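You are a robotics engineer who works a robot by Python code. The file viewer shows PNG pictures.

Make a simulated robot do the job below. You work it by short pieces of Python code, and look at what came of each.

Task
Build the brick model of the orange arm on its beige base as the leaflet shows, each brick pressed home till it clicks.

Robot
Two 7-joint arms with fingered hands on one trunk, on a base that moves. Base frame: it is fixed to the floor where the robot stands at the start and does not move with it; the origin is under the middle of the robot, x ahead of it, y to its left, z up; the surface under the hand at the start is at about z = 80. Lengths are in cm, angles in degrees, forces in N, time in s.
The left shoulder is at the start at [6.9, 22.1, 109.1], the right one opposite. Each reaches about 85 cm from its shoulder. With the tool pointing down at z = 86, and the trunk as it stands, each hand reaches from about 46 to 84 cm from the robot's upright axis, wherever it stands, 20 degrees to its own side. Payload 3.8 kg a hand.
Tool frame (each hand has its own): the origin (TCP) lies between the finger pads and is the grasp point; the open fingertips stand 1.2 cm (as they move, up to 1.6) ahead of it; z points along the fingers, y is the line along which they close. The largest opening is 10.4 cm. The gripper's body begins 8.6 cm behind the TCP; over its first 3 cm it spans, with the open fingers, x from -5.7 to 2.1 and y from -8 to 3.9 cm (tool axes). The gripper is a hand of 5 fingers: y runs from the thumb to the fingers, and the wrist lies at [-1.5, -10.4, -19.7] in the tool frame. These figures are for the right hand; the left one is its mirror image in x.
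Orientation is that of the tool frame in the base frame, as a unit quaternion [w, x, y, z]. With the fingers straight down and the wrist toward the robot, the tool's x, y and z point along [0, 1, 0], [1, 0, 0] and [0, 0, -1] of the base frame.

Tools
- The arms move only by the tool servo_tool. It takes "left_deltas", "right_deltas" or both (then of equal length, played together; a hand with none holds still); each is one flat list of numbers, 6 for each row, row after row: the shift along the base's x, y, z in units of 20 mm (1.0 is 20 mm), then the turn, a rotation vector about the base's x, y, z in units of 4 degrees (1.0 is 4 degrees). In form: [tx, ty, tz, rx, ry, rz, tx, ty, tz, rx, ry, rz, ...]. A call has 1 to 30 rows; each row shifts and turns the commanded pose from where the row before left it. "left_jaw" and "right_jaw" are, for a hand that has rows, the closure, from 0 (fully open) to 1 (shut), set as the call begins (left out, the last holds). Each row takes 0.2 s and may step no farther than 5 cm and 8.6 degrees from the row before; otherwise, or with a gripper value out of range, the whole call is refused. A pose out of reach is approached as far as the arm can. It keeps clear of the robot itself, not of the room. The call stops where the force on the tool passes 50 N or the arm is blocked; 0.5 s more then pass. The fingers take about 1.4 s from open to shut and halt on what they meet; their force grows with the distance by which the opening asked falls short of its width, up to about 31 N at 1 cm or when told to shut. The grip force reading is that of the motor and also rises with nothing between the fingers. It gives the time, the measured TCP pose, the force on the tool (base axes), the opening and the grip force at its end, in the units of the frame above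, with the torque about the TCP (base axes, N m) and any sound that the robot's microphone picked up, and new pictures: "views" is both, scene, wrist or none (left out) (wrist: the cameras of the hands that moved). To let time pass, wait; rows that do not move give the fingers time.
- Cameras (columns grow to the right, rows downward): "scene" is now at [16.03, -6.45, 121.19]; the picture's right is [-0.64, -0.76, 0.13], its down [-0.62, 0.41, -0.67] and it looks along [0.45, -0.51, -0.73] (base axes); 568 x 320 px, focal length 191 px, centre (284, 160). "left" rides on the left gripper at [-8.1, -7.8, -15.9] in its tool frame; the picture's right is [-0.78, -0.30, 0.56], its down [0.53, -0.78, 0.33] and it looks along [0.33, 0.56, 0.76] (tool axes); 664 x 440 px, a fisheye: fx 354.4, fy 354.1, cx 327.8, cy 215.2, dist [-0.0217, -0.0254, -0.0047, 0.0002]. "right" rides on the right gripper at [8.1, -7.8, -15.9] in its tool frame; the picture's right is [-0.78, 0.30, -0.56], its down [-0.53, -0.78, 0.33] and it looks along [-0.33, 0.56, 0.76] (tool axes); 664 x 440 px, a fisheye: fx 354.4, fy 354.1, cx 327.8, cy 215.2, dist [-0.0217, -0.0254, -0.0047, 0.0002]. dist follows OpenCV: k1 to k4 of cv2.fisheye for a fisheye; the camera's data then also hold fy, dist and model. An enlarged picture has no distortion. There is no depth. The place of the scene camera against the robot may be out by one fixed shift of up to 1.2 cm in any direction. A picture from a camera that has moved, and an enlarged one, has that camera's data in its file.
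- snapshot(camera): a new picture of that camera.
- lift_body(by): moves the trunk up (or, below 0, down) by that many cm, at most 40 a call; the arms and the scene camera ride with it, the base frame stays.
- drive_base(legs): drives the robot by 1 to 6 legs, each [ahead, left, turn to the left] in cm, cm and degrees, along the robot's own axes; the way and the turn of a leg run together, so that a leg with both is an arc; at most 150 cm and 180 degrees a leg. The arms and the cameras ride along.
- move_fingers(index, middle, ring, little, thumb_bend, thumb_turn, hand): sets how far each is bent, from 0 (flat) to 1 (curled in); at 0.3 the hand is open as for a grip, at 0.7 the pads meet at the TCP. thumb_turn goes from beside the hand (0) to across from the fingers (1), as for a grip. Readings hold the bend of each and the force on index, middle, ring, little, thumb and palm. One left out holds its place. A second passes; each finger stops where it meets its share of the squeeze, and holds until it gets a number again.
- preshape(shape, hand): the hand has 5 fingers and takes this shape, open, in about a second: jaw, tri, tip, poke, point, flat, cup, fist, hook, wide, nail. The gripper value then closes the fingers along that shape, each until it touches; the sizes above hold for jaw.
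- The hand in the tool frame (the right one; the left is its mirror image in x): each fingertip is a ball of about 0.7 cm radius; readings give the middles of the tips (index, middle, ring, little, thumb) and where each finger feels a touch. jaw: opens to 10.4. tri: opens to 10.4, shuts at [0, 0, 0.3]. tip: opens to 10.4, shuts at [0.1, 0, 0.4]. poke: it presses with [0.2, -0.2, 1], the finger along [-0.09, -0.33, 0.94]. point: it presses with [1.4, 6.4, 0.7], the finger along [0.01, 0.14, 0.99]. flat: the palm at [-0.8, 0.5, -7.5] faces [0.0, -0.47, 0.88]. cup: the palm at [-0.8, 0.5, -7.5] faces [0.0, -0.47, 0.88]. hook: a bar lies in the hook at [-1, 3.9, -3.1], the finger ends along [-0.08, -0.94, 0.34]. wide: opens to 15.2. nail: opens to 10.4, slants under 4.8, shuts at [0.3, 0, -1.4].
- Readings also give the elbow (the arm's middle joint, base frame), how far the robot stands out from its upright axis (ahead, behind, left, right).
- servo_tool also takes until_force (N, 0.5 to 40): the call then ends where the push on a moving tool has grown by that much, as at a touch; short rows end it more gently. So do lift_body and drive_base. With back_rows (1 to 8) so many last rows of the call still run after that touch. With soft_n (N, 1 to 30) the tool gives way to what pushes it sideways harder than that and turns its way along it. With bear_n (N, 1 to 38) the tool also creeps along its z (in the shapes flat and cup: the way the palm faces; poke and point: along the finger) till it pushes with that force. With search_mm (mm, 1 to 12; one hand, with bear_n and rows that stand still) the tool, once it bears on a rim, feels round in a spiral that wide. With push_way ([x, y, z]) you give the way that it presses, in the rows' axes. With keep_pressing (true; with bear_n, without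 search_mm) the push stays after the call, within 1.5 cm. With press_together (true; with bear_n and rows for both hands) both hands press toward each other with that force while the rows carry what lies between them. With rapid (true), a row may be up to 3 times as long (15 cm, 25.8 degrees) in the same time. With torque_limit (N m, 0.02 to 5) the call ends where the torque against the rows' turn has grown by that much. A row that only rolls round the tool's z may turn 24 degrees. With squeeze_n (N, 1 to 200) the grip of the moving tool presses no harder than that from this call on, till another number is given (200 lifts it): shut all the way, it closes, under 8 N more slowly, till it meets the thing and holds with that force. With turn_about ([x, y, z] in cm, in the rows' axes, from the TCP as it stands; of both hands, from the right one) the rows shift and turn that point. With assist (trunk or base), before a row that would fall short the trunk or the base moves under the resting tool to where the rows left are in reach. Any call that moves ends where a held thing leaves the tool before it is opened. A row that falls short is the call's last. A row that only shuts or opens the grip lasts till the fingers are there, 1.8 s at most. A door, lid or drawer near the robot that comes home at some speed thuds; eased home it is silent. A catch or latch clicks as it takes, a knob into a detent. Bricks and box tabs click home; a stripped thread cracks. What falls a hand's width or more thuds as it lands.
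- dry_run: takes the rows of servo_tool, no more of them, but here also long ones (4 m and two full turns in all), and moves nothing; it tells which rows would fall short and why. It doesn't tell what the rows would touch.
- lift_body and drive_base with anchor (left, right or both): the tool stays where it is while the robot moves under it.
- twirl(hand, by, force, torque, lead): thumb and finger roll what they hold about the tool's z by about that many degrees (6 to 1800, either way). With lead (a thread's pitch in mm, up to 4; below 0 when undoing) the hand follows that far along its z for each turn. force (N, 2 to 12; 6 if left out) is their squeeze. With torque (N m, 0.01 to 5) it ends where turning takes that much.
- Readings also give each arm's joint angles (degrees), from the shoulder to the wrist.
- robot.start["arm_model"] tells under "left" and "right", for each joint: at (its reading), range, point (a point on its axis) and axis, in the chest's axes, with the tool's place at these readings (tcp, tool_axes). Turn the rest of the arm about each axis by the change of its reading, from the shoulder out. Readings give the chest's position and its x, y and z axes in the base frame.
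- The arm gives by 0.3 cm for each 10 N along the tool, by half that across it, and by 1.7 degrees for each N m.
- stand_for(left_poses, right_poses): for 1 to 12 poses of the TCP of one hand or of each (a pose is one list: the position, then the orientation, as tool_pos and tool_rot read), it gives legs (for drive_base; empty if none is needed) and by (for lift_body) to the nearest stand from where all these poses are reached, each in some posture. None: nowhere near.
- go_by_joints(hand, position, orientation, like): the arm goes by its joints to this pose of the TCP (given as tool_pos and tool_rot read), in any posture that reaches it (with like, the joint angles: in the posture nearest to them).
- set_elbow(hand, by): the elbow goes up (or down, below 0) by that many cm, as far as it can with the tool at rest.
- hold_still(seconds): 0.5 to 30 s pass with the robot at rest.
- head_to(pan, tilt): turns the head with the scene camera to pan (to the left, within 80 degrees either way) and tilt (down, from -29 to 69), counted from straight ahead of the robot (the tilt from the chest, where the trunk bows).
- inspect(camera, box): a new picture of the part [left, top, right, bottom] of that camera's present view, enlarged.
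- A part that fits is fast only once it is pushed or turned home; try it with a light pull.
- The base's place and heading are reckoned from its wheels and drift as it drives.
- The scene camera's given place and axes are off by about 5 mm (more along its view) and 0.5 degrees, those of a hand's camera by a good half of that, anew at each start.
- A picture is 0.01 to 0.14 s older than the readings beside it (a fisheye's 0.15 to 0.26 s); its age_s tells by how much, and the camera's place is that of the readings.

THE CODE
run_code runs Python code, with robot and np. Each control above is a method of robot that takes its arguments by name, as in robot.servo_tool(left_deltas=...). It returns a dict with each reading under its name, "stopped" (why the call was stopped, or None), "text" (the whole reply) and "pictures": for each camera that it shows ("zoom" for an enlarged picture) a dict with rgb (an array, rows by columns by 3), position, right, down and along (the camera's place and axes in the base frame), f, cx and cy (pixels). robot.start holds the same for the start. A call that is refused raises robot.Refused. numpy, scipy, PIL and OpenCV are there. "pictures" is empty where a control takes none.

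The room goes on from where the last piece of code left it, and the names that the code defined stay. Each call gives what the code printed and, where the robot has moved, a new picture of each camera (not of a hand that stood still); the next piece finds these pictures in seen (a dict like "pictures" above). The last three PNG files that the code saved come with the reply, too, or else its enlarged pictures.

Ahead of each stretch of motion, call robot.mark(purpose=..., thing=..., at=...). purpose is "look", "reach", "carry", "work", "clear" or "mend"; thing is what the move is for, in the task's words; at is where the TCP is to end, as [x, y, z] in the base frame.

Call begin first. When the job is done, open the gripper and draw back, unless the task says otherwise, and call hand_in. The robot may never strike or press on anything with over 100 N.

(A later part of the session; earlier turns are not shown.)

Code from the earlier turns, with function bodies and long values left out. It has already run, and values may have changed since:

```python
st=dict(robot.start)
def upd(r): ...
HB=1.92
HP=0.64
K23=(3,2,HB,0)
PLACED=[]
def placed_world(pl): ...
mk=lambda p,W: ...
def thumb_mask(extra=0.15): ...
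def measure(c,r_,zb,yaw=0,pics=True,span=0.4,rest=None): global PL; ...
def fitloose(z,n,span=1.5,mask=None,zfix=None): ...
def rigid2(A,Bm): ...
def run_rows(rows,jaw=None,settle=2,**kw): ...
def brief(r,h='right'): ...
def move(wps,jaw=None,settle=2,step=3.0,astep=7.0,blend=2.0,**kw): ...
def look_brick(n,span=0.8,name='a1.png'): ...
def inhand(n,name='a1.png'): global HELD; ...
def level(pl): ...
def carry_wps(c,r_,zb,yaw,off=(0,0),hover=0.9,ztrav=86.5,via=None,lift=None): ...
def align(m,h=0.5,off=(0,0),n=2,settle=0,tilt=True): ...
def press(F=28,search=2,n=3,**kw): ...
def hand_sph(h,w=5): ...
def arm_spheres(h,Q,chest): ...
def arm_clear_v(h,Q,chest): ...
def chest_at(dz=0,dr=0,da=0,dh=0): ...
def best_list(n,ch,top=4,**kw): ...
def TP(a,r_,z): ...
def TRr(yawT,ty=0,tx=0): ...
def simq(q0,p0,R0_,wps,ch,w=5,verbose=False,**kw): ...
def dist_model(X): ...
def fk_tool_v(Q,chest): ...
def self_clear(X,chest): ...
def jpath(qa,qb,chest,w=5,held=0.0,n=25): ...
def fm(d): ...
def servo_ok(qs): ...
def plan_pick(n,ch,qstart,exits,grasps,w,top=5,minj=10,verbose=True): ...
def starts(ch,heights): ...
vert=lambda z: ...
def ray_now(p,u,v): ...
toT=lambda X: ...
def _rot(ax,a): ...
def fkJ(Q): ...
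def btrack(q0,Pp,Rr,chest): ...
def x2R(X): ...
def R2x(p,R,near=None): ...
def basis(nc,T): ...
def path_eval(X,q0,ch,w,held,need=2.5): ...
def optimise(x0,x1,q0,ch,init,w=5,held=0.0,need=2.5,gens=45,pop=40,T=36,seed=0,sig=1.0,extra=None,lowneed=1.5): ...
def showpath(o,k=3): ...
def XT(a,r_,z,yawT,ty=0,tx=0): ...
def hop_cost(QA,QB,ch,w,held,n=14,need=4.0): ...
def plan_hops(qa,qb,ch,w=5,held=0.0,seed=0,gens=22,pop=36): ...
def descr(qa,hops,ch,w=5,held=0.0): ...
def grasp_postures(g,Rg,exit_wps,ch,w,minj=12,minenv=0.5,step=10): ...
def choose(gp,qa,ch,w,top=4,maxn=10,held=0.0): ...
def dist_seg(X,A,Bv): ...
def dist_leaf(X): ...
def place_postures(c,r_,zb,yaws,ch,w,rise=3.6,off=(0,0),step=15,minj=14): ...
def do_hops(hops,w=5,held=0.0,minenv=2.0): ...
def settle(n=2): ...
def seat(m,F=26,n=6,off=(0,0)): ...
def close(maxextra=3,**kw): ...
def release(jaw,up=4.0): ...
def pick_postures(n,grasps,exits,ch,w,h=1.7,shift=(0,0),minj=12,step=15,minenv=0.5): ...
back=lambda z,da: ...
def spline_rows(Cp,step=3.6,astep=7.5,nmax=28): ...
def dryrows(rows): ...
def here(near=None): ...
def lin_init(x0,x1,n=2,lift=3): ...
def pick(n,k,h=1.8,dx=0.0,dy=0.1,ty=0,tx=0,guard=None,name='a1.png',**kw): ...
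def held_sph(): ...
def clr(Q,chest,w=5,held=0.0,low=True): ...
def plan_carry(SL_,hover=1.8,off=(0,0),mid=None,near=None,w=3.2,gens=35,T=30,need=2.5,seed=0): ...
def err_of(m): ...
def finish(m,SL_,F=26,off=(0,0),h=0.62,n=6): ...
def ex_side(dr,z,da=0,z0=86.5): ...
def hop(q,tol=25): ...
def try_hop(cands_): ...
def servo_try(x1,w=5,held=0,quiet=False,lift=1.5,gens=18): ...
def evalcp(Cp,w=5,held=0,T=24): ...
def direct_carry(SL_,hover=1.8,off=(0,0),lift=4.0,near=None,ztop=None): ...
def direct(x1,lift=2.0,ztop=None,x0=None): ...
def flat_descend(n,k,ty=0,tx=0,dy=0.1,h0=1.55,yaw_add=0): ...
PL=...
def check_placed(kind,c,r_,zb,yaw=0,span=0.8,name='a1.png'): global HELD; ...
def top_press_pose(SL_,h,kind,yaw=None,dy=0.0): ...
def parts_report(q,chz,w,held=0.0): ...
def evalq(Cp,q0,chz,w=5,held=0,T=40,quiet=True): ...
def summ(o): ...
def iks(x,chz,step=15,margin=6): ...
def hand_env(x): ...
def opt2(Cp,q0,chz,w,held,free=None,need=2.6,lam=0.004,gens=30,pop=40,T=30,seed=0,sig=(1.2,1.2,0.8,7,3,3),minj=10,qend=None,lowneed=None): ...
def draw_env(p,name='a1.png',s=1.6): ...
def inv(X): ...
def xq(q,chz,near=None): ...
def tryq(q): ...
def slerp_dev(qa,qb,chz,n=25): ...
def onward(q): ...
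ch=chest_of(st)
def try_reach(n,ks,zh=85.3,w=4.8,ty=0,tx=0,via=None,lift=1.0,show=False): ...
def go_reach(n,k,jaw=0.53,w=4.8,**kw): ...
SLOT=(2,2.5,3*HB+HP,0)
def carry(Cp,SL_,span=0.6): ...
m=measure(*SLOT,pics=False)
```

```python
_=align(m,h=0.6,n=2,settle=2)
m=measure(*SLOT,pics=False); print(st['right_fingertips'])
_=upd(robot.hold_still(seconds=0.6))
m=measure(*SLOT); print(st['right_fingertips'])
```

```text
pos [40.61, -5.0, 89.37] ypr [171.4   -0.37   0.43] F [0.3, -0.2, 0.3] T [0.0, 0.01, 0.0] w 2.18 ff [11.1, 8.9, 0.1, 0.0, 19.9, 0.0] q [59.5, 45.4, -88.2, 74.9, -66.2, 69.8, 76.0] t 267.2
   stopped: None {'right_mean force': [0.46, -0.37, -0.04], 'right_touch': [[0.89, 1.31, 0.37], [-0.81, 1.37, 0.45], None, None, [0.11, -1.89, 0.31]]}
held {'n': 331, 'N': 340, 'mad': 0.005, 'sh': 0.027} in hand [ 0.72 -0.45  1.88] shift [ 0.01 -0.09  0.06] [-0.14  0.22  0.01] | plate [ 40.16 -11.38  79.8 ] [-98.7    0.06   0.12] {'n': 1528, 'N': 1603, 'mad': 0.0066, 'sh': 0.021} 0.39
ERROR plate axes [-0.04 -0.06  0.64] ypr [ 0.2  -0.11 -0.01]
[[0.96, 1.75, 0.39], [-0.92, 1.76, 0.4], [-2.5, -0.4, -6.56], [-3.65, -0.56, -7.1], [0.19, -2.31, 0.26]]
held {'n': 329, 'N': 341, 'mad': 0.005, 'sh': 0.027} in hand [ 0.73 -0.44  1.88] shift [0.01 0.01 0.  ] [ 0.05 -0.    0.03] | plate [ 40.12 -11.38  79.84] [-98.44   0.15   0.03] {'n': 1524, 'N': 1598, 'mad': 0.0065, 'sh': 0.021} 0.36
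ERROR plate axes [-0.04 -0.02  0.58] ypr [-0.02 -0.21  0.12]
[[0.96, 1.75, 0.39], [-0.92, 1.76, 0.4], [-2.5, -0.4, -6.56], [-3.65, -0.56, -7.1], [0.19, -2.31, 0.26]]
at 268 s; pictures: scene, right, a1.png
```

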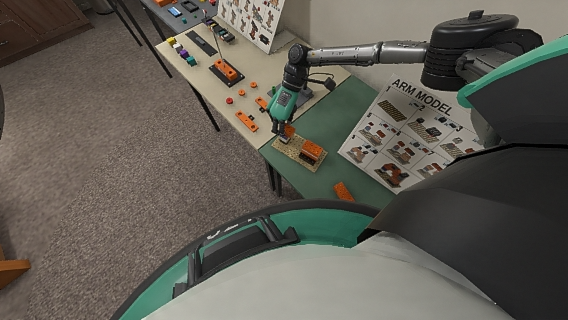

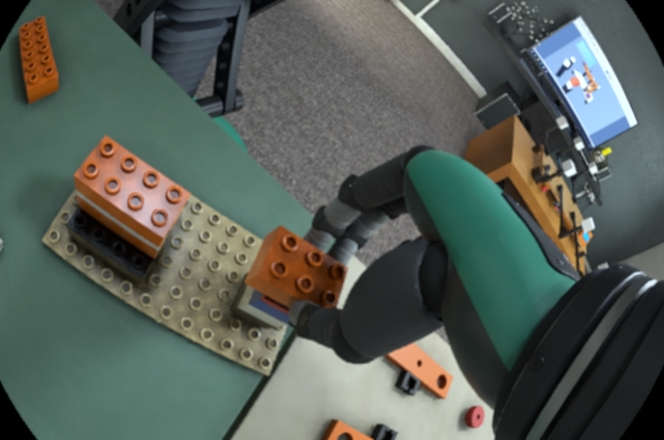

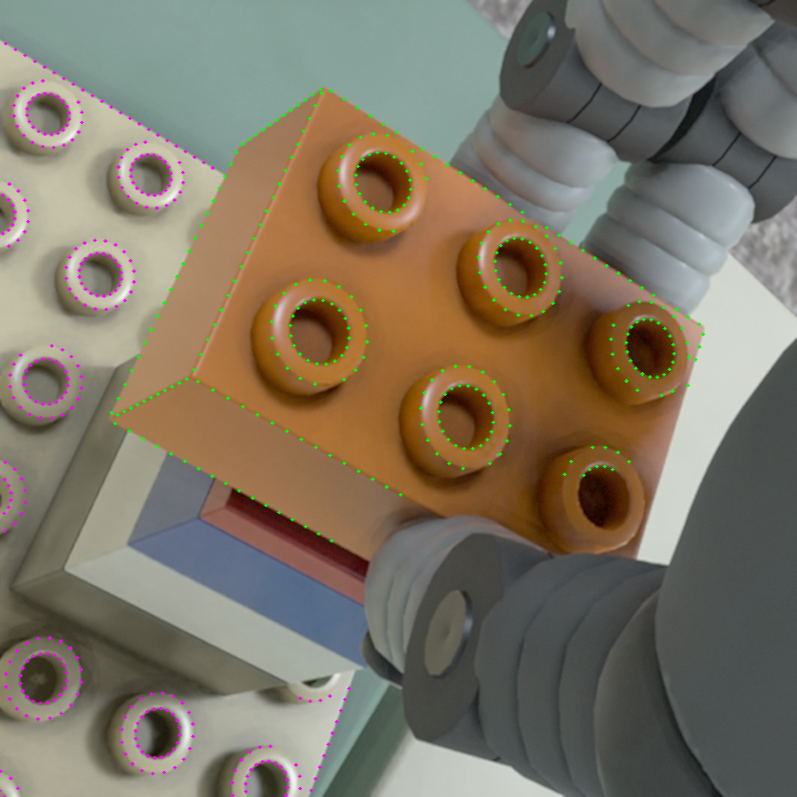

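```python
st.pop('heard',None)
_=align(m,h=0.33,n=1,settle=0)
r=press(F=24,search=0,n=7,push_way=(0,0,-1),squeeze_n=26,right_jaw=1.0)
m=measure(*SLOT)
```

```text
pos [40.7, -4.95, 89.22] ypr [171.4   -0.73  -0.03] F [0.5, -0.6, 0.6] T [-0.05, 0.03, 0.0] w 2.18 ff [11.0, 8.6, 0.1, 0.0, 19.9, 0.1] q [59.1, 45.5, -88.0, 74.5, -65.9, 69.6, 75.1] t 268.5
   stopped: None {'right_touch': [[0.87, 1.32, 0.36], [-0.8, 1.29, 0.39], None, None, [0.07, -1.76, 0.3]]}
pos [40.69, -4.94, 88.58] ypr [171.4   -0.58  -0.2 ] F [1.6, -5.0, 24.2] T [-0.08, -0.1, 0.04] w 2.33 ff [14.2, 13.2, 0.0, 0.1, 29.5, 0.0] q [58.6, 44.5, -87.9, 73.0, -66.0, 69.3, 74.3] t 270.1
   stopped: None {'right_mean force': [0.79, -3.0, 16.28], 'right_touch': [[0.82, 1.23, 0.34], [-0.83, 1.28, 0.31], None, None, [0.06, -1.9, 0.35]], 'heard': 'click'}
held {'n': 338, 'N': 351, 'mad': 0.0048, 'sh': 0.029} in hand [ 0.85 -0.34  1.6 ] shift [ 0.12  0.1  -0.29] [-0.47 -1.    0.03] | plate [ 40.07 -11.38  79.92] [-98.61   0.05   0.03] {'n': 1531, 'N': 1598, 'mad': 0.0066, 'sh': 0.021} 0.37
ERROR plate axes [-0.02 -0.02  0.01] ypr [-0.32 -0.47 -0.06]
at 270 s; pictures: scene, right, a1.png
```

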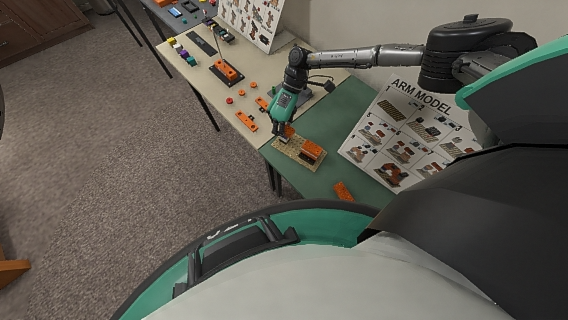

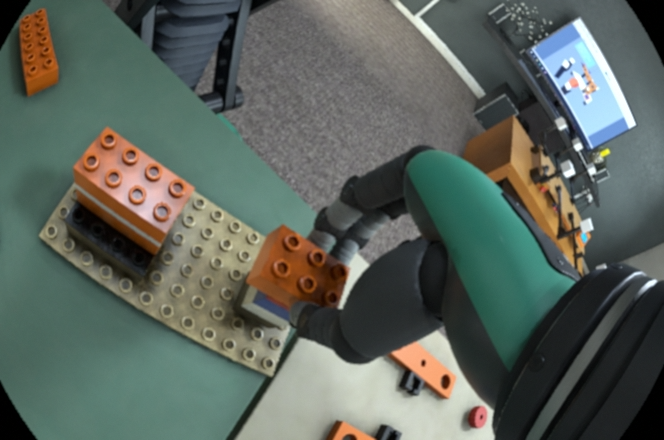

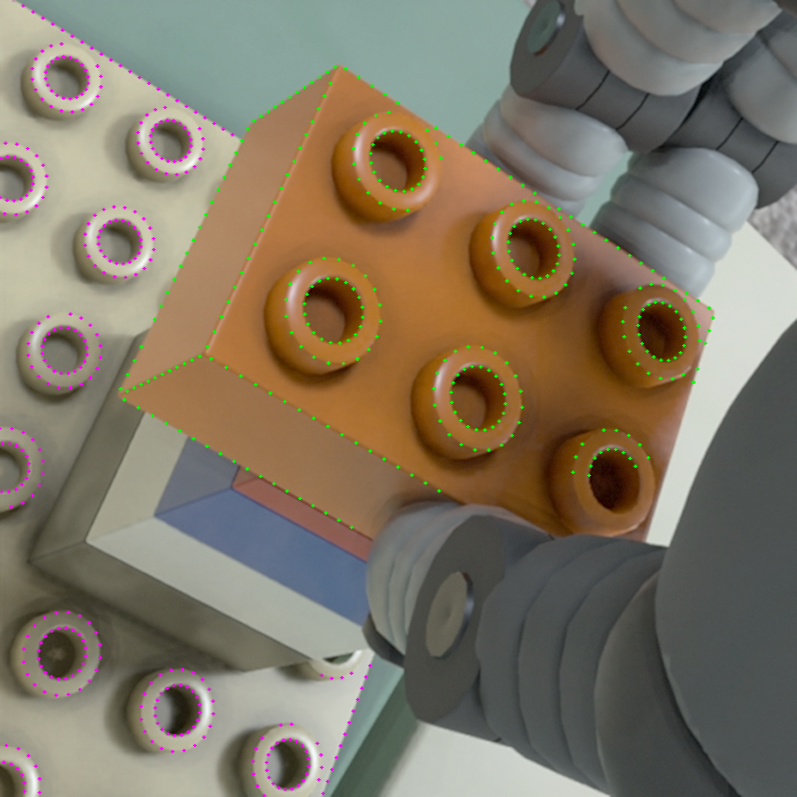

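```python
PLACED.append((K23,2,2.5,3*HB+HP,0))
_=release(0.5,up=3.5)
m_=None
o_=try_reach('o23b',[3],lift=0.5); showpath(o_[3],3)
```

```text
pos [40.74, -5.03, 91.98] ypr [171.4   -0.66  -0.11] F [0.1, 0.2, 0.2] T [-0.03, -0.01, 0.0] w 5.25 ff [0.1, 0.0, 0.1, 0.0, 0.1, 0.0] q [61.2, 47.9, -87.2, 78.8, -66.0, 71.1, 78.2] t 271.6
   stopped: None {}
o23b 3 yawT 224 env 5.4 self 15.3 mj 10 |q6| 21 err 0.23 step 8 [ 61.  48. -87.  78. -66.  71.  77.] -> [  29.   99. -137.   98.  -57.   21.  -15.] low 1.7 | bottom env 5.7 mj 9 err 0.03
    [11.2  4.2 92. ] [191.  -0.  -1.] [ 61.  48. -87.  78. -66.  71.  77.] env 12.6 low 1.8
    [12.4 14.2 92.2] [196.  -0.  -1.] [ 58.  65. -89.  98. -68.  68.  75.] env 10.0 low 3.7
    [13.4 23.3 92.3] [200.  -0.  -0.] [ 54.  79. -92. 111. -71.  66.  69.] env 8.7 low 5.5
    [14.4 31.6 92.2] [204.  -0.  -0.] [ 50.  91. -95. 120. -74.  63.  60.] env 8.4 low 8.6
    [15.4 39.4 91.8] [208.  -0.  -0.] [  46.  101. -100.  124.  -77.   59.   50.] env 8.0 low 8.2
    [16.3 47.1 91.2] [212.  -0.  -0.] [  41.  108. -106.  125.  -80.   54.   39.] env 7.3 low 7.6
    [17.2 54.7 90.3] [215.  -0.  -0.] [  37.  112. -114.  122.  -82.   47.   27.] env 6.4 low 6.7
    [18.  61.7 89.1] [219.  -0.  -0.] [  35.  112. -122.  117.  -81.   40.   15.] env 5.5 low 5.5
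    [18.7 67.5 87.8] [222.  -0.  -0.] [  33.  109. -129.  109.  -76.   32.    4.] env 6.0 low 4.2
    [19.2 71.6 86.3] [223.  -0.  -0.] [  31.  103. -135.  102.  -65.   24.   -8.] env 7.4 low 2.7
    [19.4 73.  85.3] [224.   0.   0.] [  29.   99. -137.   98.  -57.   21.  -15.] env 7.4 low 1.7
at 272 s; pictures: scene, right
```

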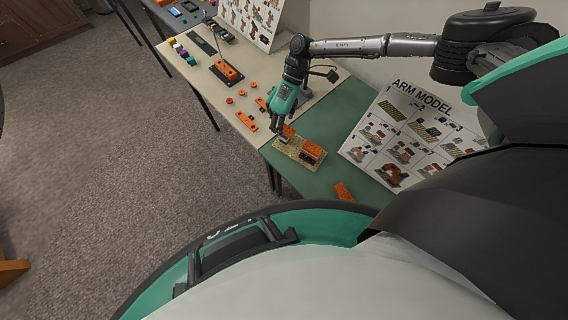

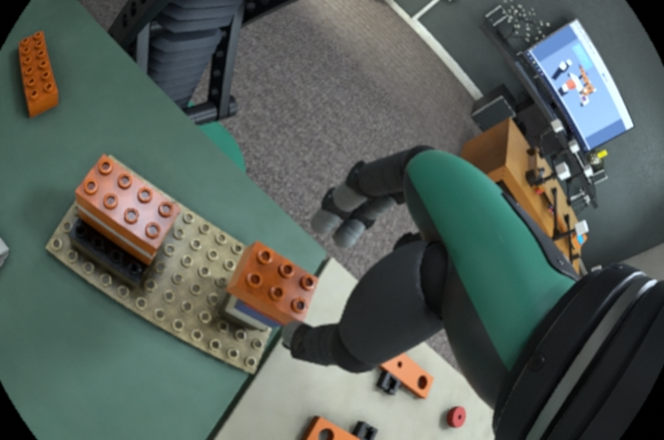

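```python
go_reach('o23b',3,lift=0.5)
```

```text
o23b 3 yawT 224 env 5.4 self 15.3 mj 10 |q6| 21 err 0.23 step 8 [ 61.  48. -87.  78. -66.  71.  77.] -> [  29.   99. -137.   98.  -57.   21.  -15.] low 1.7 | bottom env 5.7 mj 9 err 0.03
22 rows: every row is in reach
pos [24.25, -72.26, 85.07] ypr [-155.92    0.06    0.1 ] F [0.1, -0.1, 0.4] T [0.04, -0.01, 0.02] w 4.89 ff [0.1, 0.0, 0.0, 0.1, 0.0, 0.0] q [26.2, 98.0, -135.0, 98.7, -55.4, 19.6, -16.2] t 276.9
   stopped: None {'right_mean force': [-0.12, -0.23, -0.08]}
o23b [ 23.92 -72.04  79.82] moved [-0.55  0.38 -0.1 ] yaw -65.38 was -65.84 {'n': 374, 'N': 391, 'mad': 0.0047, 'sh': 0.028, 's': 0.62}
at 277 s; pictures: scene, right, a1.png
```

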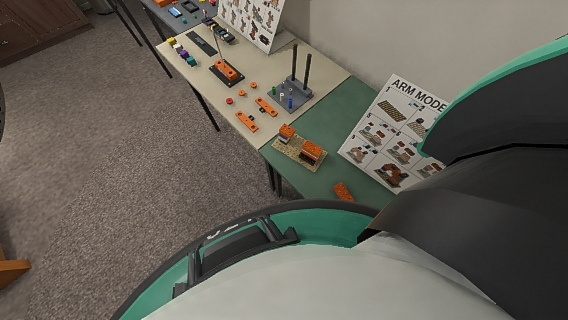

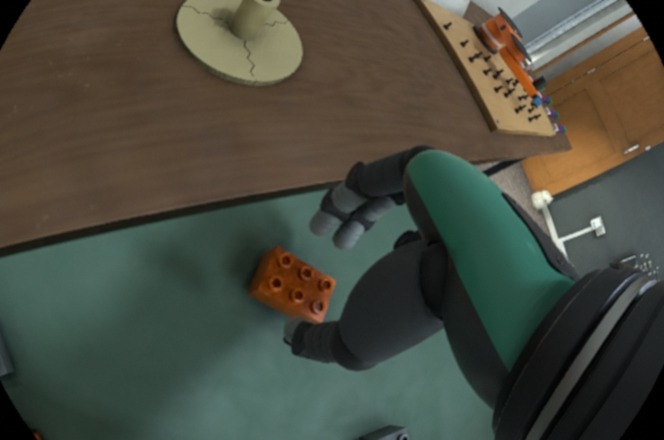

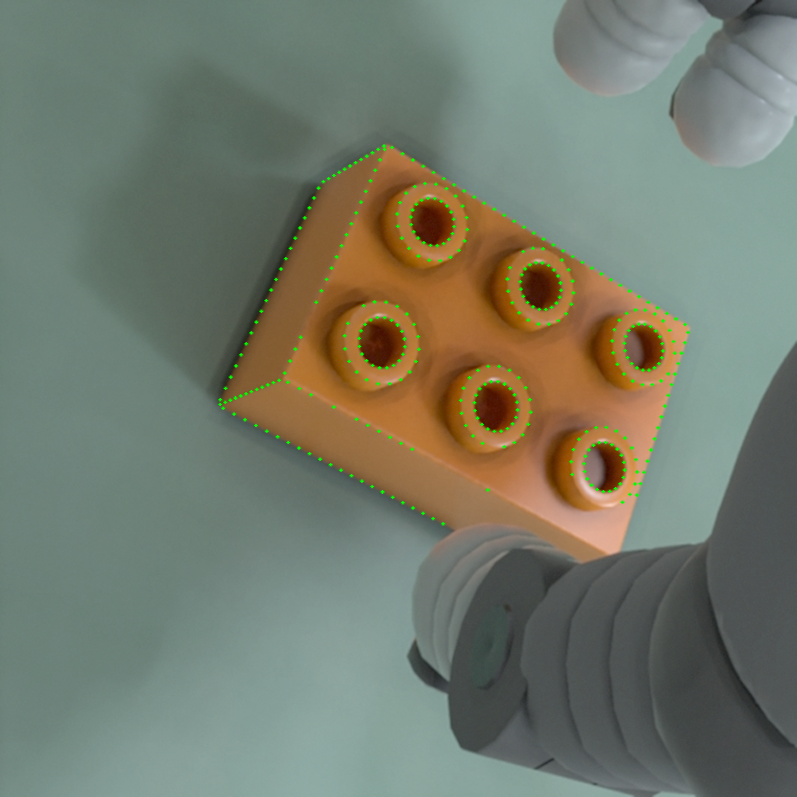

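```python
_=pick('o23b',3,h=1.8,dx=0.72,squeeze_n=22)
SLOT=(7,2.5,3*HB+HP,0)
Cp=direct_carry(SLOT,hover=1.6,lift=4.0)
oo=evalq(Cp,st['right_joint angles'],ch,3.2,2.0,T=30,quiet=False); showpath(oo,3)
```

```text
sim rows 2 err 0.00 jm 7 maxstep 10 arm clr 6.4 hand clr 6.0 self True qend [  27.   87. -140.   91.  -38.   17.  -27.]
pos [24.3, -72.78, 81.65] ypr [-155.25    0.      0.  ] F [-0.2, -0.4, -0.3] T [0.01, -0.02, 0.04] w 4.89 ff [0.0, 0.0, 0.0, 0.0, 0.0, 0.0] q [27.3, 88.3, -140.5, 91.3, -37.3, 16.5, -28.5] t 278.0
   stopped: None {}
pos [24.3, -72.79, 81.67] ypr [-155.25    0.      0.  ] F [0.6, 0.7, -0.7] T [-0.01, -0.01, -0.02] w 2.59 ff [9.7, 7.2, 0.0, 0.0, 17.1, 0.1] q [27.3, 88.3, -140.5, 91.4, -37.6, 16.5, -28.3] t 279.6
   stopped: None {'right_mean force': [-0.06, -0.08, 0.2], 'right_touch': [[0.91, 1.5, 0.41], [-0.85, 1.4, 0.37], None, None, [-0.06, -1.62, 0.34]]}
in hand [-1.   -0.29  1.66] world [ 24.14 -71.76  80.01] [-63.53   0.15   1.03] {'n': 203, 'N': 216, 'mad': 0.0046, 'sh': 0.026} tips [[0.94, 1.92, 0.47], [-0.87, 1.99, 0.4], [-2.45, -0.72, -5.81], [-3.6, -0.7, -6.45], [-0.03, -2.07, 0.34]]
env 5.4 self 16.3 mj 7 |q6| 17 err 0.33 step 9 [  28.   88. -140.   91.  -39.   17.  -27.] -> [ 48.  64. -80.  94. -70.  67.  77.]
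    [19.3 73.4 81.7] [-135.    0.    0.] [  28.   88. -140.   91.  -39.   17.  -27.] env 5.9 low -2.5
    [19.1 71.1 85.2] [-137.    0.   -0.] [  29.  100. -133.  101.  -63.   23.   -8.] env 6.9 low 1.0
    [18.5 65.2 88.1] [-140.    0.   -0.] [  26.  108. -121.  112.  -75.   32.    7.] env 5.5 low 3.9
    [17.7 57.4 90.3] [-145.    0.   -0.] [  28.  112. -110.  121.  -77.   42.   21.] env 6.2 low 6.2
    [16.8 49.  91.7] [-150.    0.   -0.] [  31.  111. -100.  125.  -76.   50.   34.] env 7.3 low 7.5
    [16.  40.8 92.3] [-154.    0.   -1.] [ 35. 104. -92. 125. -73.  56.  47.] env 8.0 low 8.2
    [15.1 32.8 92.5] [-159.    0.   -1.] [ 39.  94. -86. 120. -71.  61.  59.] env 7.8 low 8.4
    [14.3 25.3 92.5] [-164.    0.   -1.] [ 43.  83. -83. 113. -70.  64.  69.] env 7.5 low 4.9
    [13.7 18.8 92.1] [-167.    0.   -1.] [ 47.  73. -80. 105. -70.  67.  75.] env 8.7 low 3.0
    [13.2 14.6 91.3] [-170.    0.   -1.] [ 48.  66. -80.  97. -70.  67.  77.] env 9.2 low 2.2
    [13.2 13.7 90.2] [-170.    0.   -1.] [ 48.  64. -80.  94. -70.  67.  77.] env 8.8 low 1.1
at 280 s; pictures: scene, right, a1.png
```

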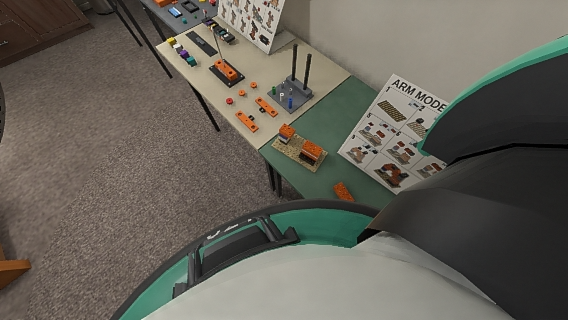

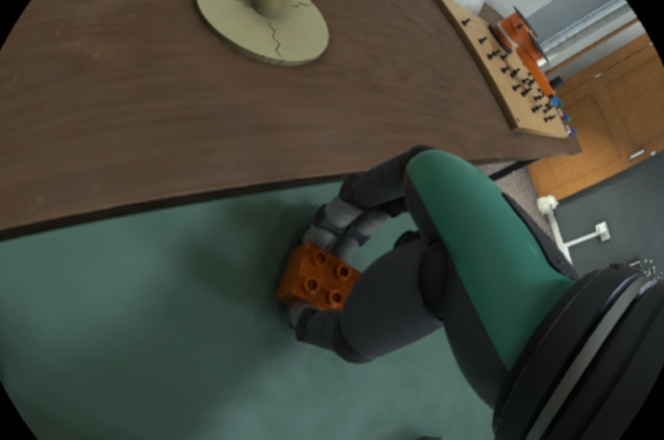

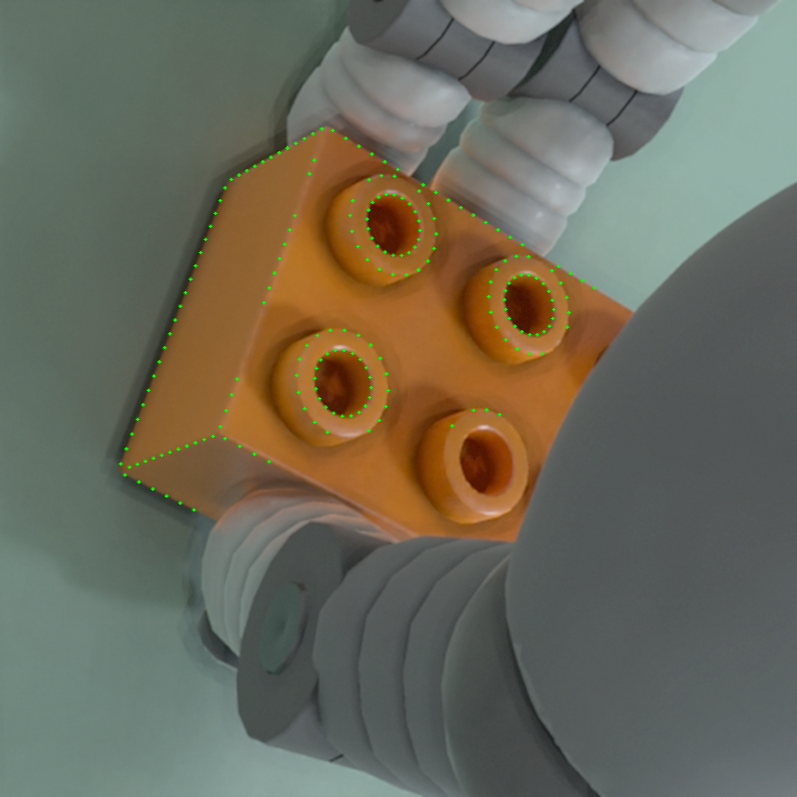

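```python
m=carry(Cp,SLOT); print(st['right_fingertips'])
```

```text
20 rows: every row is in reach
pos [39.24, -14.7, 90.22] ypr [169.86  -0.95   0.25] F [-0.2, -0.3, -0.1] T [0.0, -0.01, 0.0] w 2.28 ff [12.7, 8.8, 0.0, 0.0, 21.6, 0.0] q [41.9, 63.4, -72.2, 95.5, -73.2, 69.1, 78.6] t 284.1
   stopped: None {'right_mean force': [0.2, 0.2, -0.43], 'right_touch': [[0.92, 1.51, 0.35], [-0.89, 1.45, 0.3], None, None, [0.08, -1.76, 0.26]]}
held {'n': 228, 'N': 231, 'mad': 0.0048, 'sh': 0.026} in hand [-1.   -0.18  1.71] shift [0.   0.11 0.04] [ 0.18  1.48 -0.59] | plate [ 40.02 -11.36  79.82] [-98.55   0.15   0.02] {'n': 1313, 'N': 1474, 'mad': 0.0065, 'sh': 0.021} 0.35
ERROR plate axes [ 0.01 -0.09  1.65] ypr [ 0.32  1.26 -0.55]
[[0.94, 1.92, 0.47], [-0.9, 1.99, 0.27], [-2.5, -0.42, -6.44], [-3.68, -0.5, -7.11], [-0.03, -2.07, 0.34]]
at 284 s; pictures: scene, right, a1.png
```

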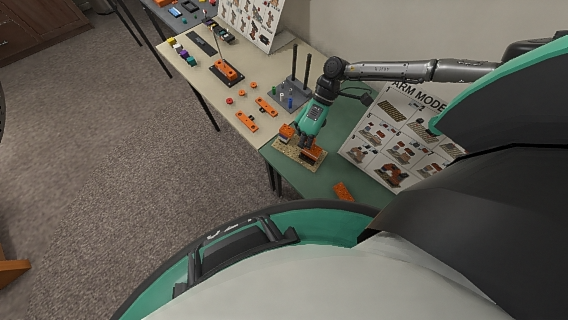

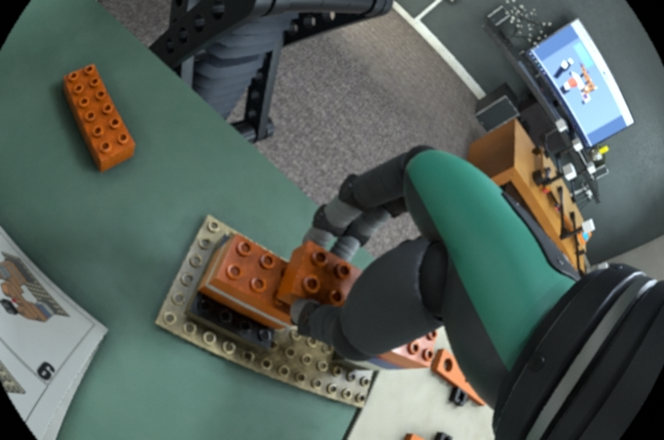

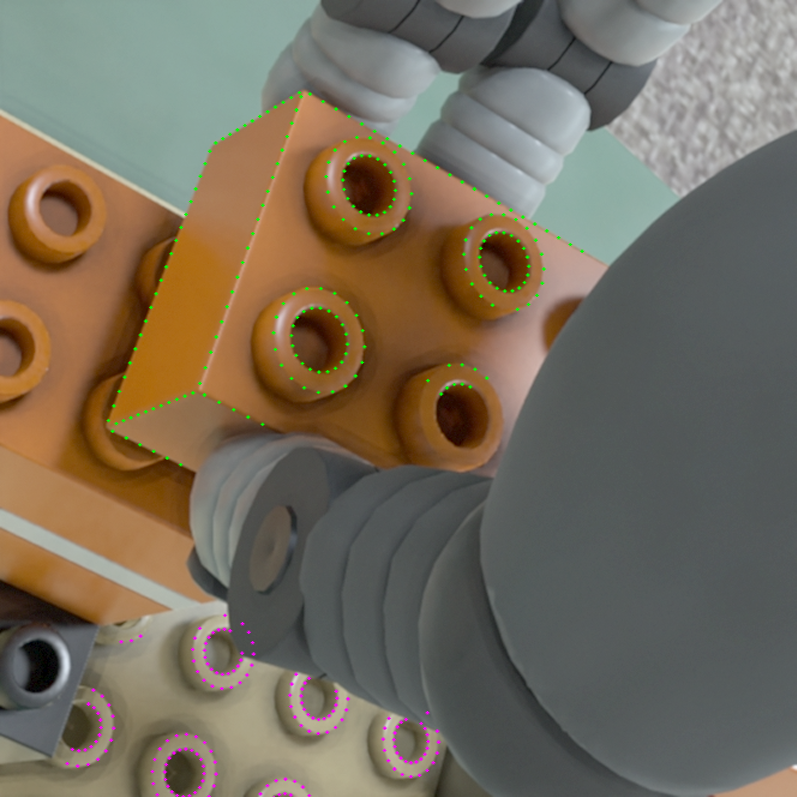

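```python
def finish2(m,SL_,F=24,n=7,sq=27,off=(0,0),h=0.62):
    st.pop('heard',None)
    e,a=err_of(m)
    align(m,h=h,n=max(2,int(np.ceil(abs(e[2]-h)/0.9))),settle=2,off=off)
    m=measure(*SL_,pics=False); e,a=err_of(m)
    if np.hypot(e[0]-off[0],e[1]-off[1])>0.22 or abs(a[0])>2.5 or not 0.3<e[2]<0.95:
        print('CHECK'); return measure(*SL_),False
    align(m,h=0.34,n=1,settle=0,off=off)
    r=press(F=F,search=0,n=n,push_way=(0,0,-1),squeeze_n=sq,right_jaw=1.0)
    return measure(*SL_), r.get('heard')=='click'
print(err_of(m))
m,clicked=finish2(m,SLOT); print(clicked)
```

```text
(array([ 0.01, -0.09,  1.65]), array([ 0.32,  1.26, -0.55]))
pos [39.3, -14.83, 89.25] ypr [169.28  -0.49   1.67] F [-0.4, -0.4, 0.4] T [-0.01, -0.01, -0.01] w 2.28 ff [12.7, 8.8, 0.0, 0.0, 21.5, 0.2] q [41.7, 62.0, -72.8, 93.6, -74.0, 69.3, 79.2] t 285.0
   stopped: None {'right_mean force': [-0.27, 0.12, -0.55], 'right_touch': [[0.86, 1.51, 0.43], [-0.9, 1.52, 0.34], None, None, [0.01, -1.74, 0.34]]}
held {'n': 223, 'N': 227, 'mad': 0.0049, 'sh': 0.026} in hand [-1.14 -0.03  1.6 ] shift [-0.14  0.15 -0.11] [ 0.11  0.09 -0.14] | plate [ 39.95 -11.3   80.03] [-98.56   0.16  -0.04] {'n': 1282, 'N': 1417, 'mad': 0.0069, 'sh': 0.021} 0.3
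ERROR plate axes [ 0.08 -0.07  0.56] ypr [-0.12 -0.11 -0.21]
pos [39.34, -14.81, 89.02] ypr [169.29  -0.2    1.32] F [-0.1, 0.9, 0.1] T [0.01, -0.01, 0.05] w 2.28 ff [12.7, 8.9, 0.1, 0.0, 21.5, 0.1] q [41.7, 61.9, -72.9, 93.5, -74.3, 68.9, 79.1] t 285.6
   stopped: None {'right_touch': [[0.79, 1.45, 0.44], [-0.89, 1.5, 0.24], None, None, [0.05, -1.74, 0.31]]}
pos [39.48, -14.63, 88.38] ypr [169.13  -0.05   1.14] F [-0.3, -3.5, 22.7] T [-0.04, -0.07, -0.06] w 2.33 ff [16.2, 14.2, 0.0, 0.0, 30.0, 0.0] q [41.3, 61.0, -73.0, 92.1, -74.5, 68.5, 78.4] t 287.4
   stopped: None {'right_mean force': [-0.25, -2.03, 16.68], 'right_touch': [[1.0, 1.34, 0.33], [-0.84, 1.44, 0.36], None, None, [-0.05, -1.7, 0.35]], 'heard': 'click'}
held {'n': 230, 'N': 237, 'mad': 0.0046, 'sh': 0.023} in hand [-0.94 -0.06  1.5 ] shift [ 0.2  -0.03 -0.1 ] [ 0.85 -0.52 -0.22] | plate [ 40.09 -11.41  79.87] [-98.34   0.06  -0.03] {'n': 1212, 'N': 1351, 'mad': 0.0066, 'sh': 0.023} 0.3
ERROR plate axes [-0.03 -0.04 -0.05] ypr [ 0.36 -0.01  0.03]
True
at 287 s; pictures: scene, right, a1.png
```

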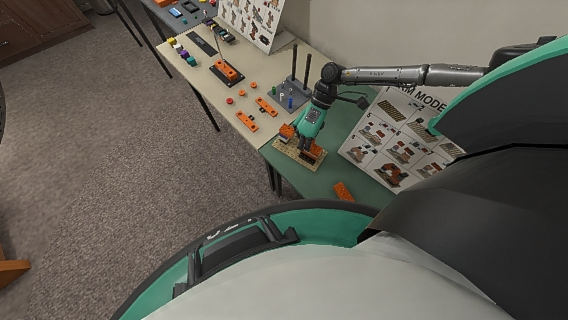

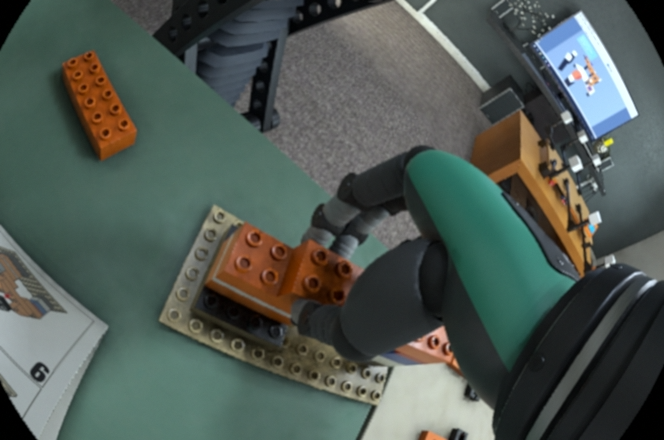

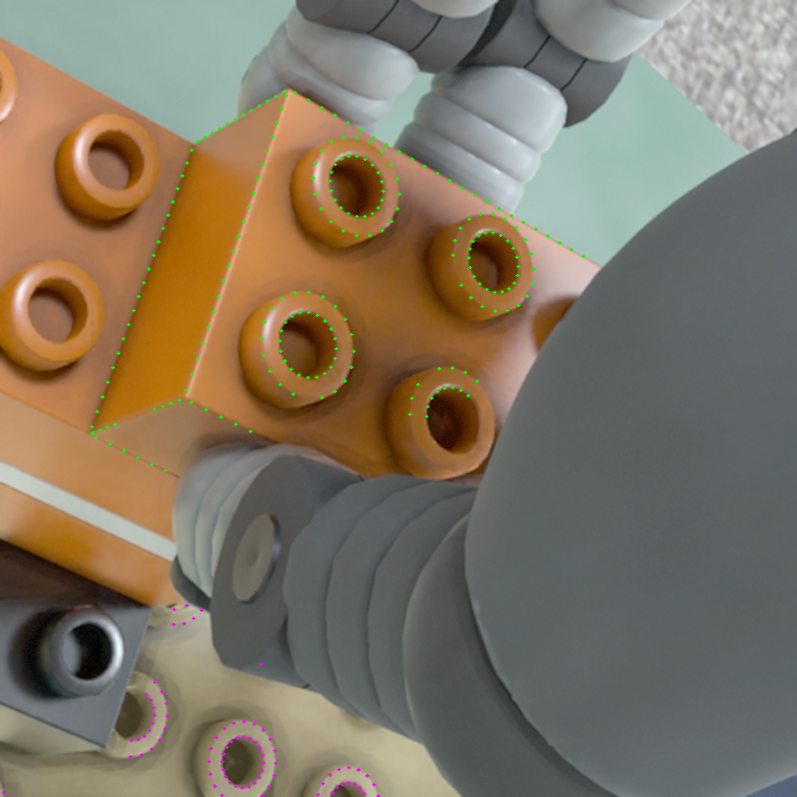

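```python
PLACED.append((K23,7,2.5,3*HB+HP,0))
_=release(0.5,up=3.5)
THING='gray 2x2 brick'
go_reach('grayF',3,lift=0.3)
```

```text
pos [39.54, -14.76, 91.98] ypr [169.29  -0.2    1.32] F [0.3, 0.2, -0.8] T [0.0, -0.03, 0.02] w 5.18 ff [0.0, 0.0, 0.1, 0.1, 0.0, 0.1] q [43.2, 64.7, -71.4, 97.6, -73.5, 71.0, 81.6] t 288.9
   stopped: None {}
grayF 3 yawT 254 env 5.0 self 15.1 mj 23 |q6| 46 err 0.07 step 3 [ 43.  64. -71.  96. -73.  71.  81.] -> [  12.   98. -101.  122. -121.   46.   35.] low 1.7 | bottom env 3.2 mj 30 err 0.01
15 rows: every row is in reach
pos [27.31, -58.14, 84.87] ypr [-126.      0.07   -0.14] F [-0.1, 0.5, -0.9] T [0.01, 0.02, 0.0] w 4.82 ff [0.1, 0.1, 0.0, 0.0, 0.0, 0.0] q [8.1, 97.0, -97.9, 121.6, -122.1, 45.0, 36.0] t 292.5
   stopped: None {'right_mean force': [0.33, -0.49, -0.06]}
grayF [ 27.1  -57.72  79.9 ] moved [-0.38  0.5  -0.02] yaw -35.9 was -35.82 {'n': 275, 'N': 284, 'mad': 0.0047, 'sh': 0.028, 's': 0.62}
at 293 s; pictures: scene, right, a1.png
```

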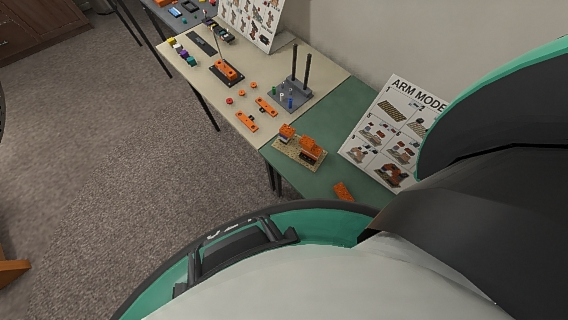

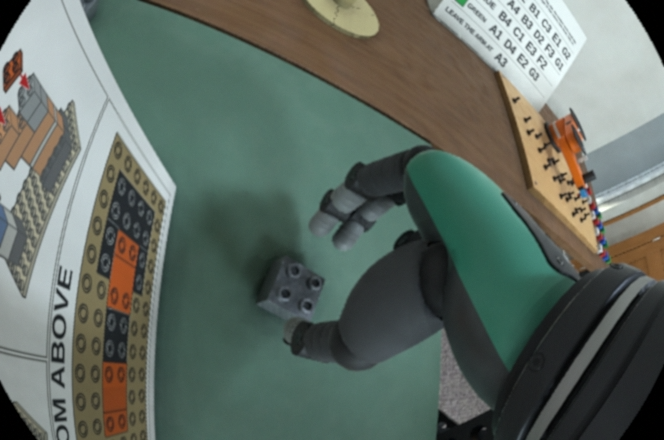

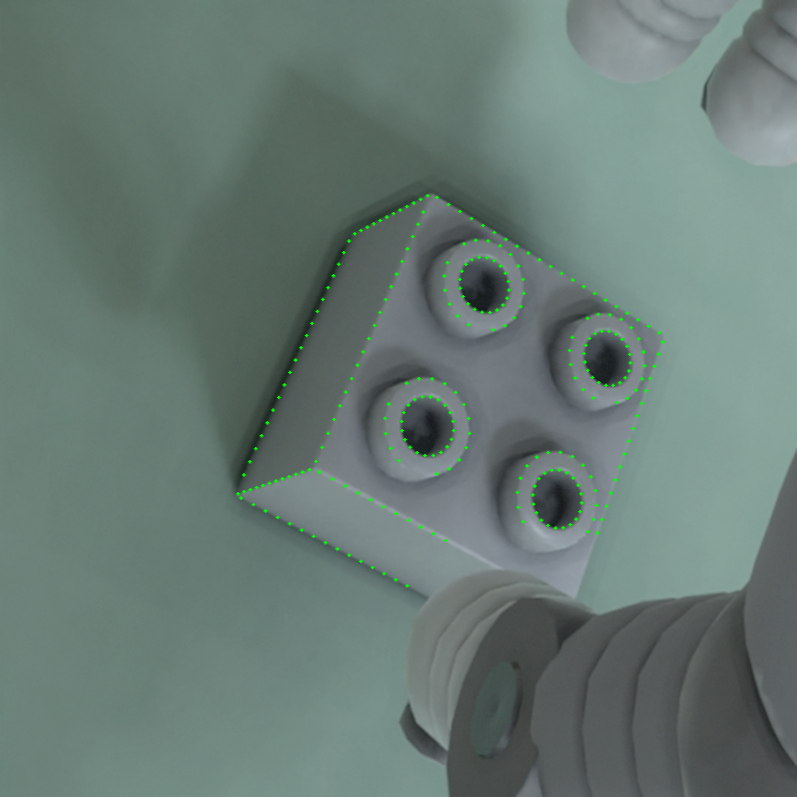

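```python
_=pick('grayF',3,h=1.8,dx=0.05,squeeze_n=22)
SLOT=(9.5,2.5,3*HB+HP,0)
px=PL[1][:,0]
Cp=direct_carry(SLOT,hover=1.6,lift=4.0,off=tuple(px[:2]*0.9))
oo=evalq(Cp,st['right_joint angles'],ch,3.2,2.0,T=30,quiet=False); showpath(oo,3)
```

```text
sim rows 2 err 0.01 jm 26 maxstep 4 arm clr 9.4 hand clr 3.5 self True qend [   8.   90.  -98.  115. -122.   45.   37.]
pos [27.15, -57.88, 81.87] ypr [-126.      0.07   -0.14] F [0.5, -0.6, -0.7] T [-0.01, 0.0, 0.01] w 4.82 ff [0.0, 0.0, 0.1, 0.1, 0.0, 0.0] q [7.8, 90.9, -97.8, 116.0, -122.1, 44.7, 36.9] t 293.4
   stopped: None {}
pos [27.16, -57.88, 81.86] ypr [-126.      0.11   -0.04] F [-0.8, 0.5, 0.0] T [0.01, -0.01, 0.0] w 2.75 ff [6.7, 5.5, 0.0, 0.0, 12.1, 0.0] q [7.7, 90.9, -97.8, 116.0, -122.1, 44.7, 36.9] t 294.8
   stopped: None {'right_mean force': [0.0, 0.14, 0.23], 'right_touch': [[0.88, 1.4, 0.39], [-0.9, 1.46, 0.48], None, None, [-0.12, -1.68, 0.34]]}
pos [27.15, -57.89, 81.87] ypr [-126.    0.    0.] F [-0.2, 0.0, 0.2] T [-0.03, 0.02, 0.0] w 2.28 ff [11.4, 9.6, 0.1, 0.0, 20.8, 0.0] q [7.7, 90.9, -97.8, 116.0, -122.1, 44.7, 37.0] t 295.5
   stopped: None {'right_mean force': [-0.24, 0.04, 0.1], 'right_touch': [[0.89, 1.41, 0.45], [-0.92, 1.53, 0.36], None, None, [-0.02, -1.69, 0.3]]}
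in hand [-0.19 -0.2   1.77] world [ 27.12 -57.62  80.1 ] [-32.83   1.61   0.51] {'n': 219, 'N': 236, 'mad': 0.0043, 'sh': 0.024} tips [[0.86, 1.86, 0.4], [-0.91, 1.93, 0.4], [-2.51, -0.76, -6.31], [-3.54, -0.72, -6.84], [0.02, -2.16, 0.34]]
env 3.5 self 15.2 mj 23 |q6| 45 err 0.09 step 4 [   8.   90.  -97.  116. -122.   45.   37.] -> [ 36.  69. -69. 100. -73.  68.  78.]
    [16.8 58.5 81.9] [-106.    0.    0.] [   8.   90.  -97.  116. -122.   45.   37.] env 3.5 low -2.4
    [16.7 56.9 85.3] [-109.    0.   -0.] [  10.   97.  -96.  123. -118.   47.   36.] env 5.1 low 1.1
    [16.4 52.9 88.2] [-115.    0.   -0.] [  13.  101.  -91.  127. -108.   52.   36.] env 6.2 low 4.0
    [16.1 47.5 90.4] [-124.    0.   -0.] [ 18. 102. -86. 129. -97.  58.  39.] env 6.9 low 6.1
    [15.7 41.8 91.7] [-133.    1.   -0.] [ 23.  99. -81. 128. -87.  63.  45.] env 7.5 low 7.5
    [15.3 36.2 92.4] [-142.    1.   -0.] [ 27.  94. -76. 124. -80.  67.  52.] env 7.9 low 8.1
    [15.  30.7 92.6] [-151.    1.   -0.] [ 30.  88. -73. 118. -76.  69.  60.] env 8.3 low 8.3
    [14.7 25.6 92.5] [-159.    1.   -0.] [ 33.  82. -71. 113. -74.  70.  68.] env 7.9 low 6.3
    [14.4 21.1 92.2] [-166.    2.   -0.] [ 35.  76. -69. 107. -73.  69.  75.] env 7.9 low 3.3
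    [14.2 18.3 91.3] [-171.    2.   -0.] [ 36.  71. -69. 102. -73.  69.  78.] env 8.2 low 1.5
    [14.1 17.7 90.3] [-172.    2.   -0.] [ 36.  69. -69. 100. -73.  68.  78.] env 7.9 low 0.8
at 296 s; pictures: scene, right, a1.png
```

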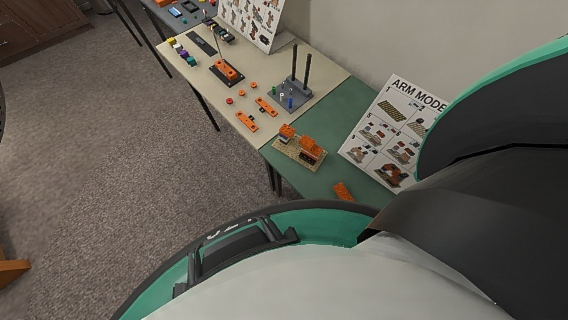

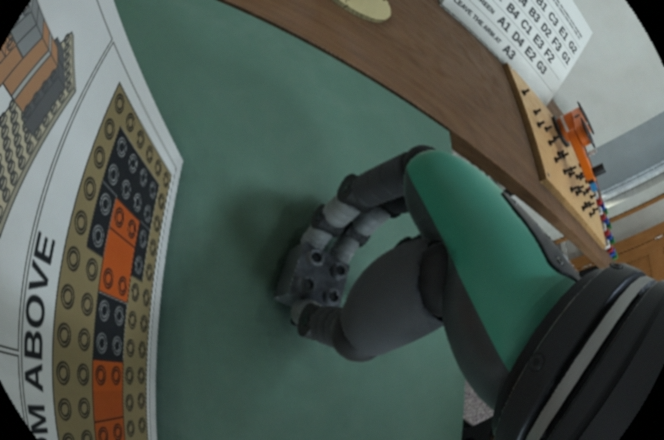

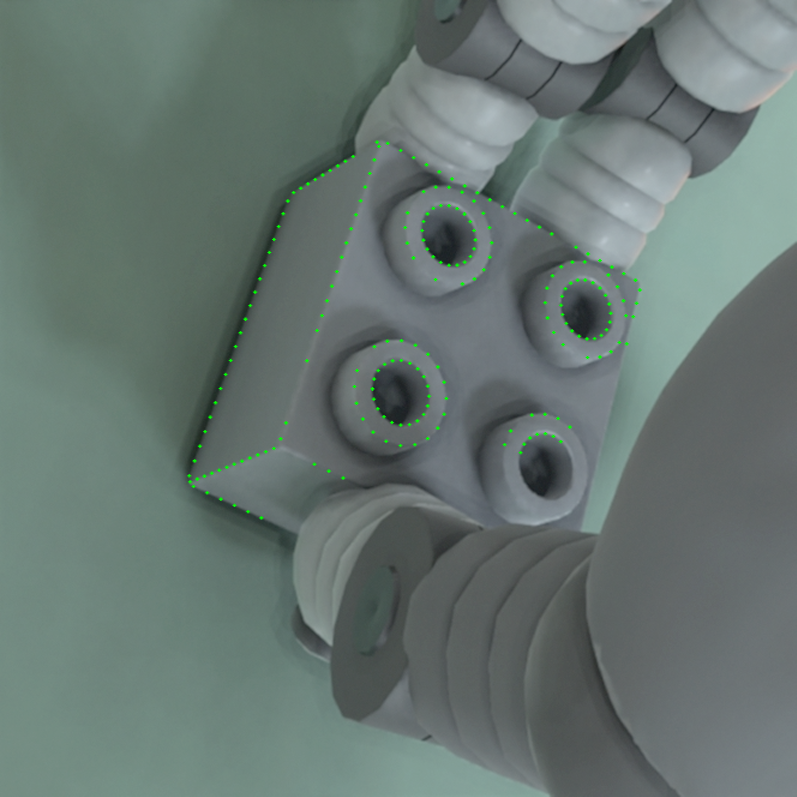

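```python
m=carry(Cp,SLOT)
```

```text
15 rows: every row is in reach
pos [38.85, -18.66, 90.38] ypr [168.87  -0.4    1.75] F [0.2, 0.1, 0.5] T [0.01, 0.0, -0.04] w 2.28 ff [12.6, 8.9, 0.0, 0.0, 21.4, 0.0] q [40.2, 70.1, -73.6, 101.1, -72.2, 66.8, 78.5] t 299.0
   stopped: None {'right_mean force': [0.17, -0.28, -0.36], 'right_touch': [[0.89, 1.51, 0.43], [-0.86, 1.55, 0.29], None, None, [0.09, -1.69, 0.34]]}
held {'n': 235, 'N': 243, 'mad': 0.0049, 'sh': 0.03} in hand [-0.15 -0.14  1.87] shift [0.04 0.06 0.1 ] [-2.14  0.45  0.27] | plate [ 40.02 -11.31  79.98] [-98.24   0.21   0.08] {'n': 1224, 'N': 1354, 'mad': 0.0066, 'sh': 0.023} 0.29
ERROR plate axes [0.93 0.03 1.51] ypr [-1.86  0.13  0.22]
at 299 s; pictures: scene, right, a1.png
```

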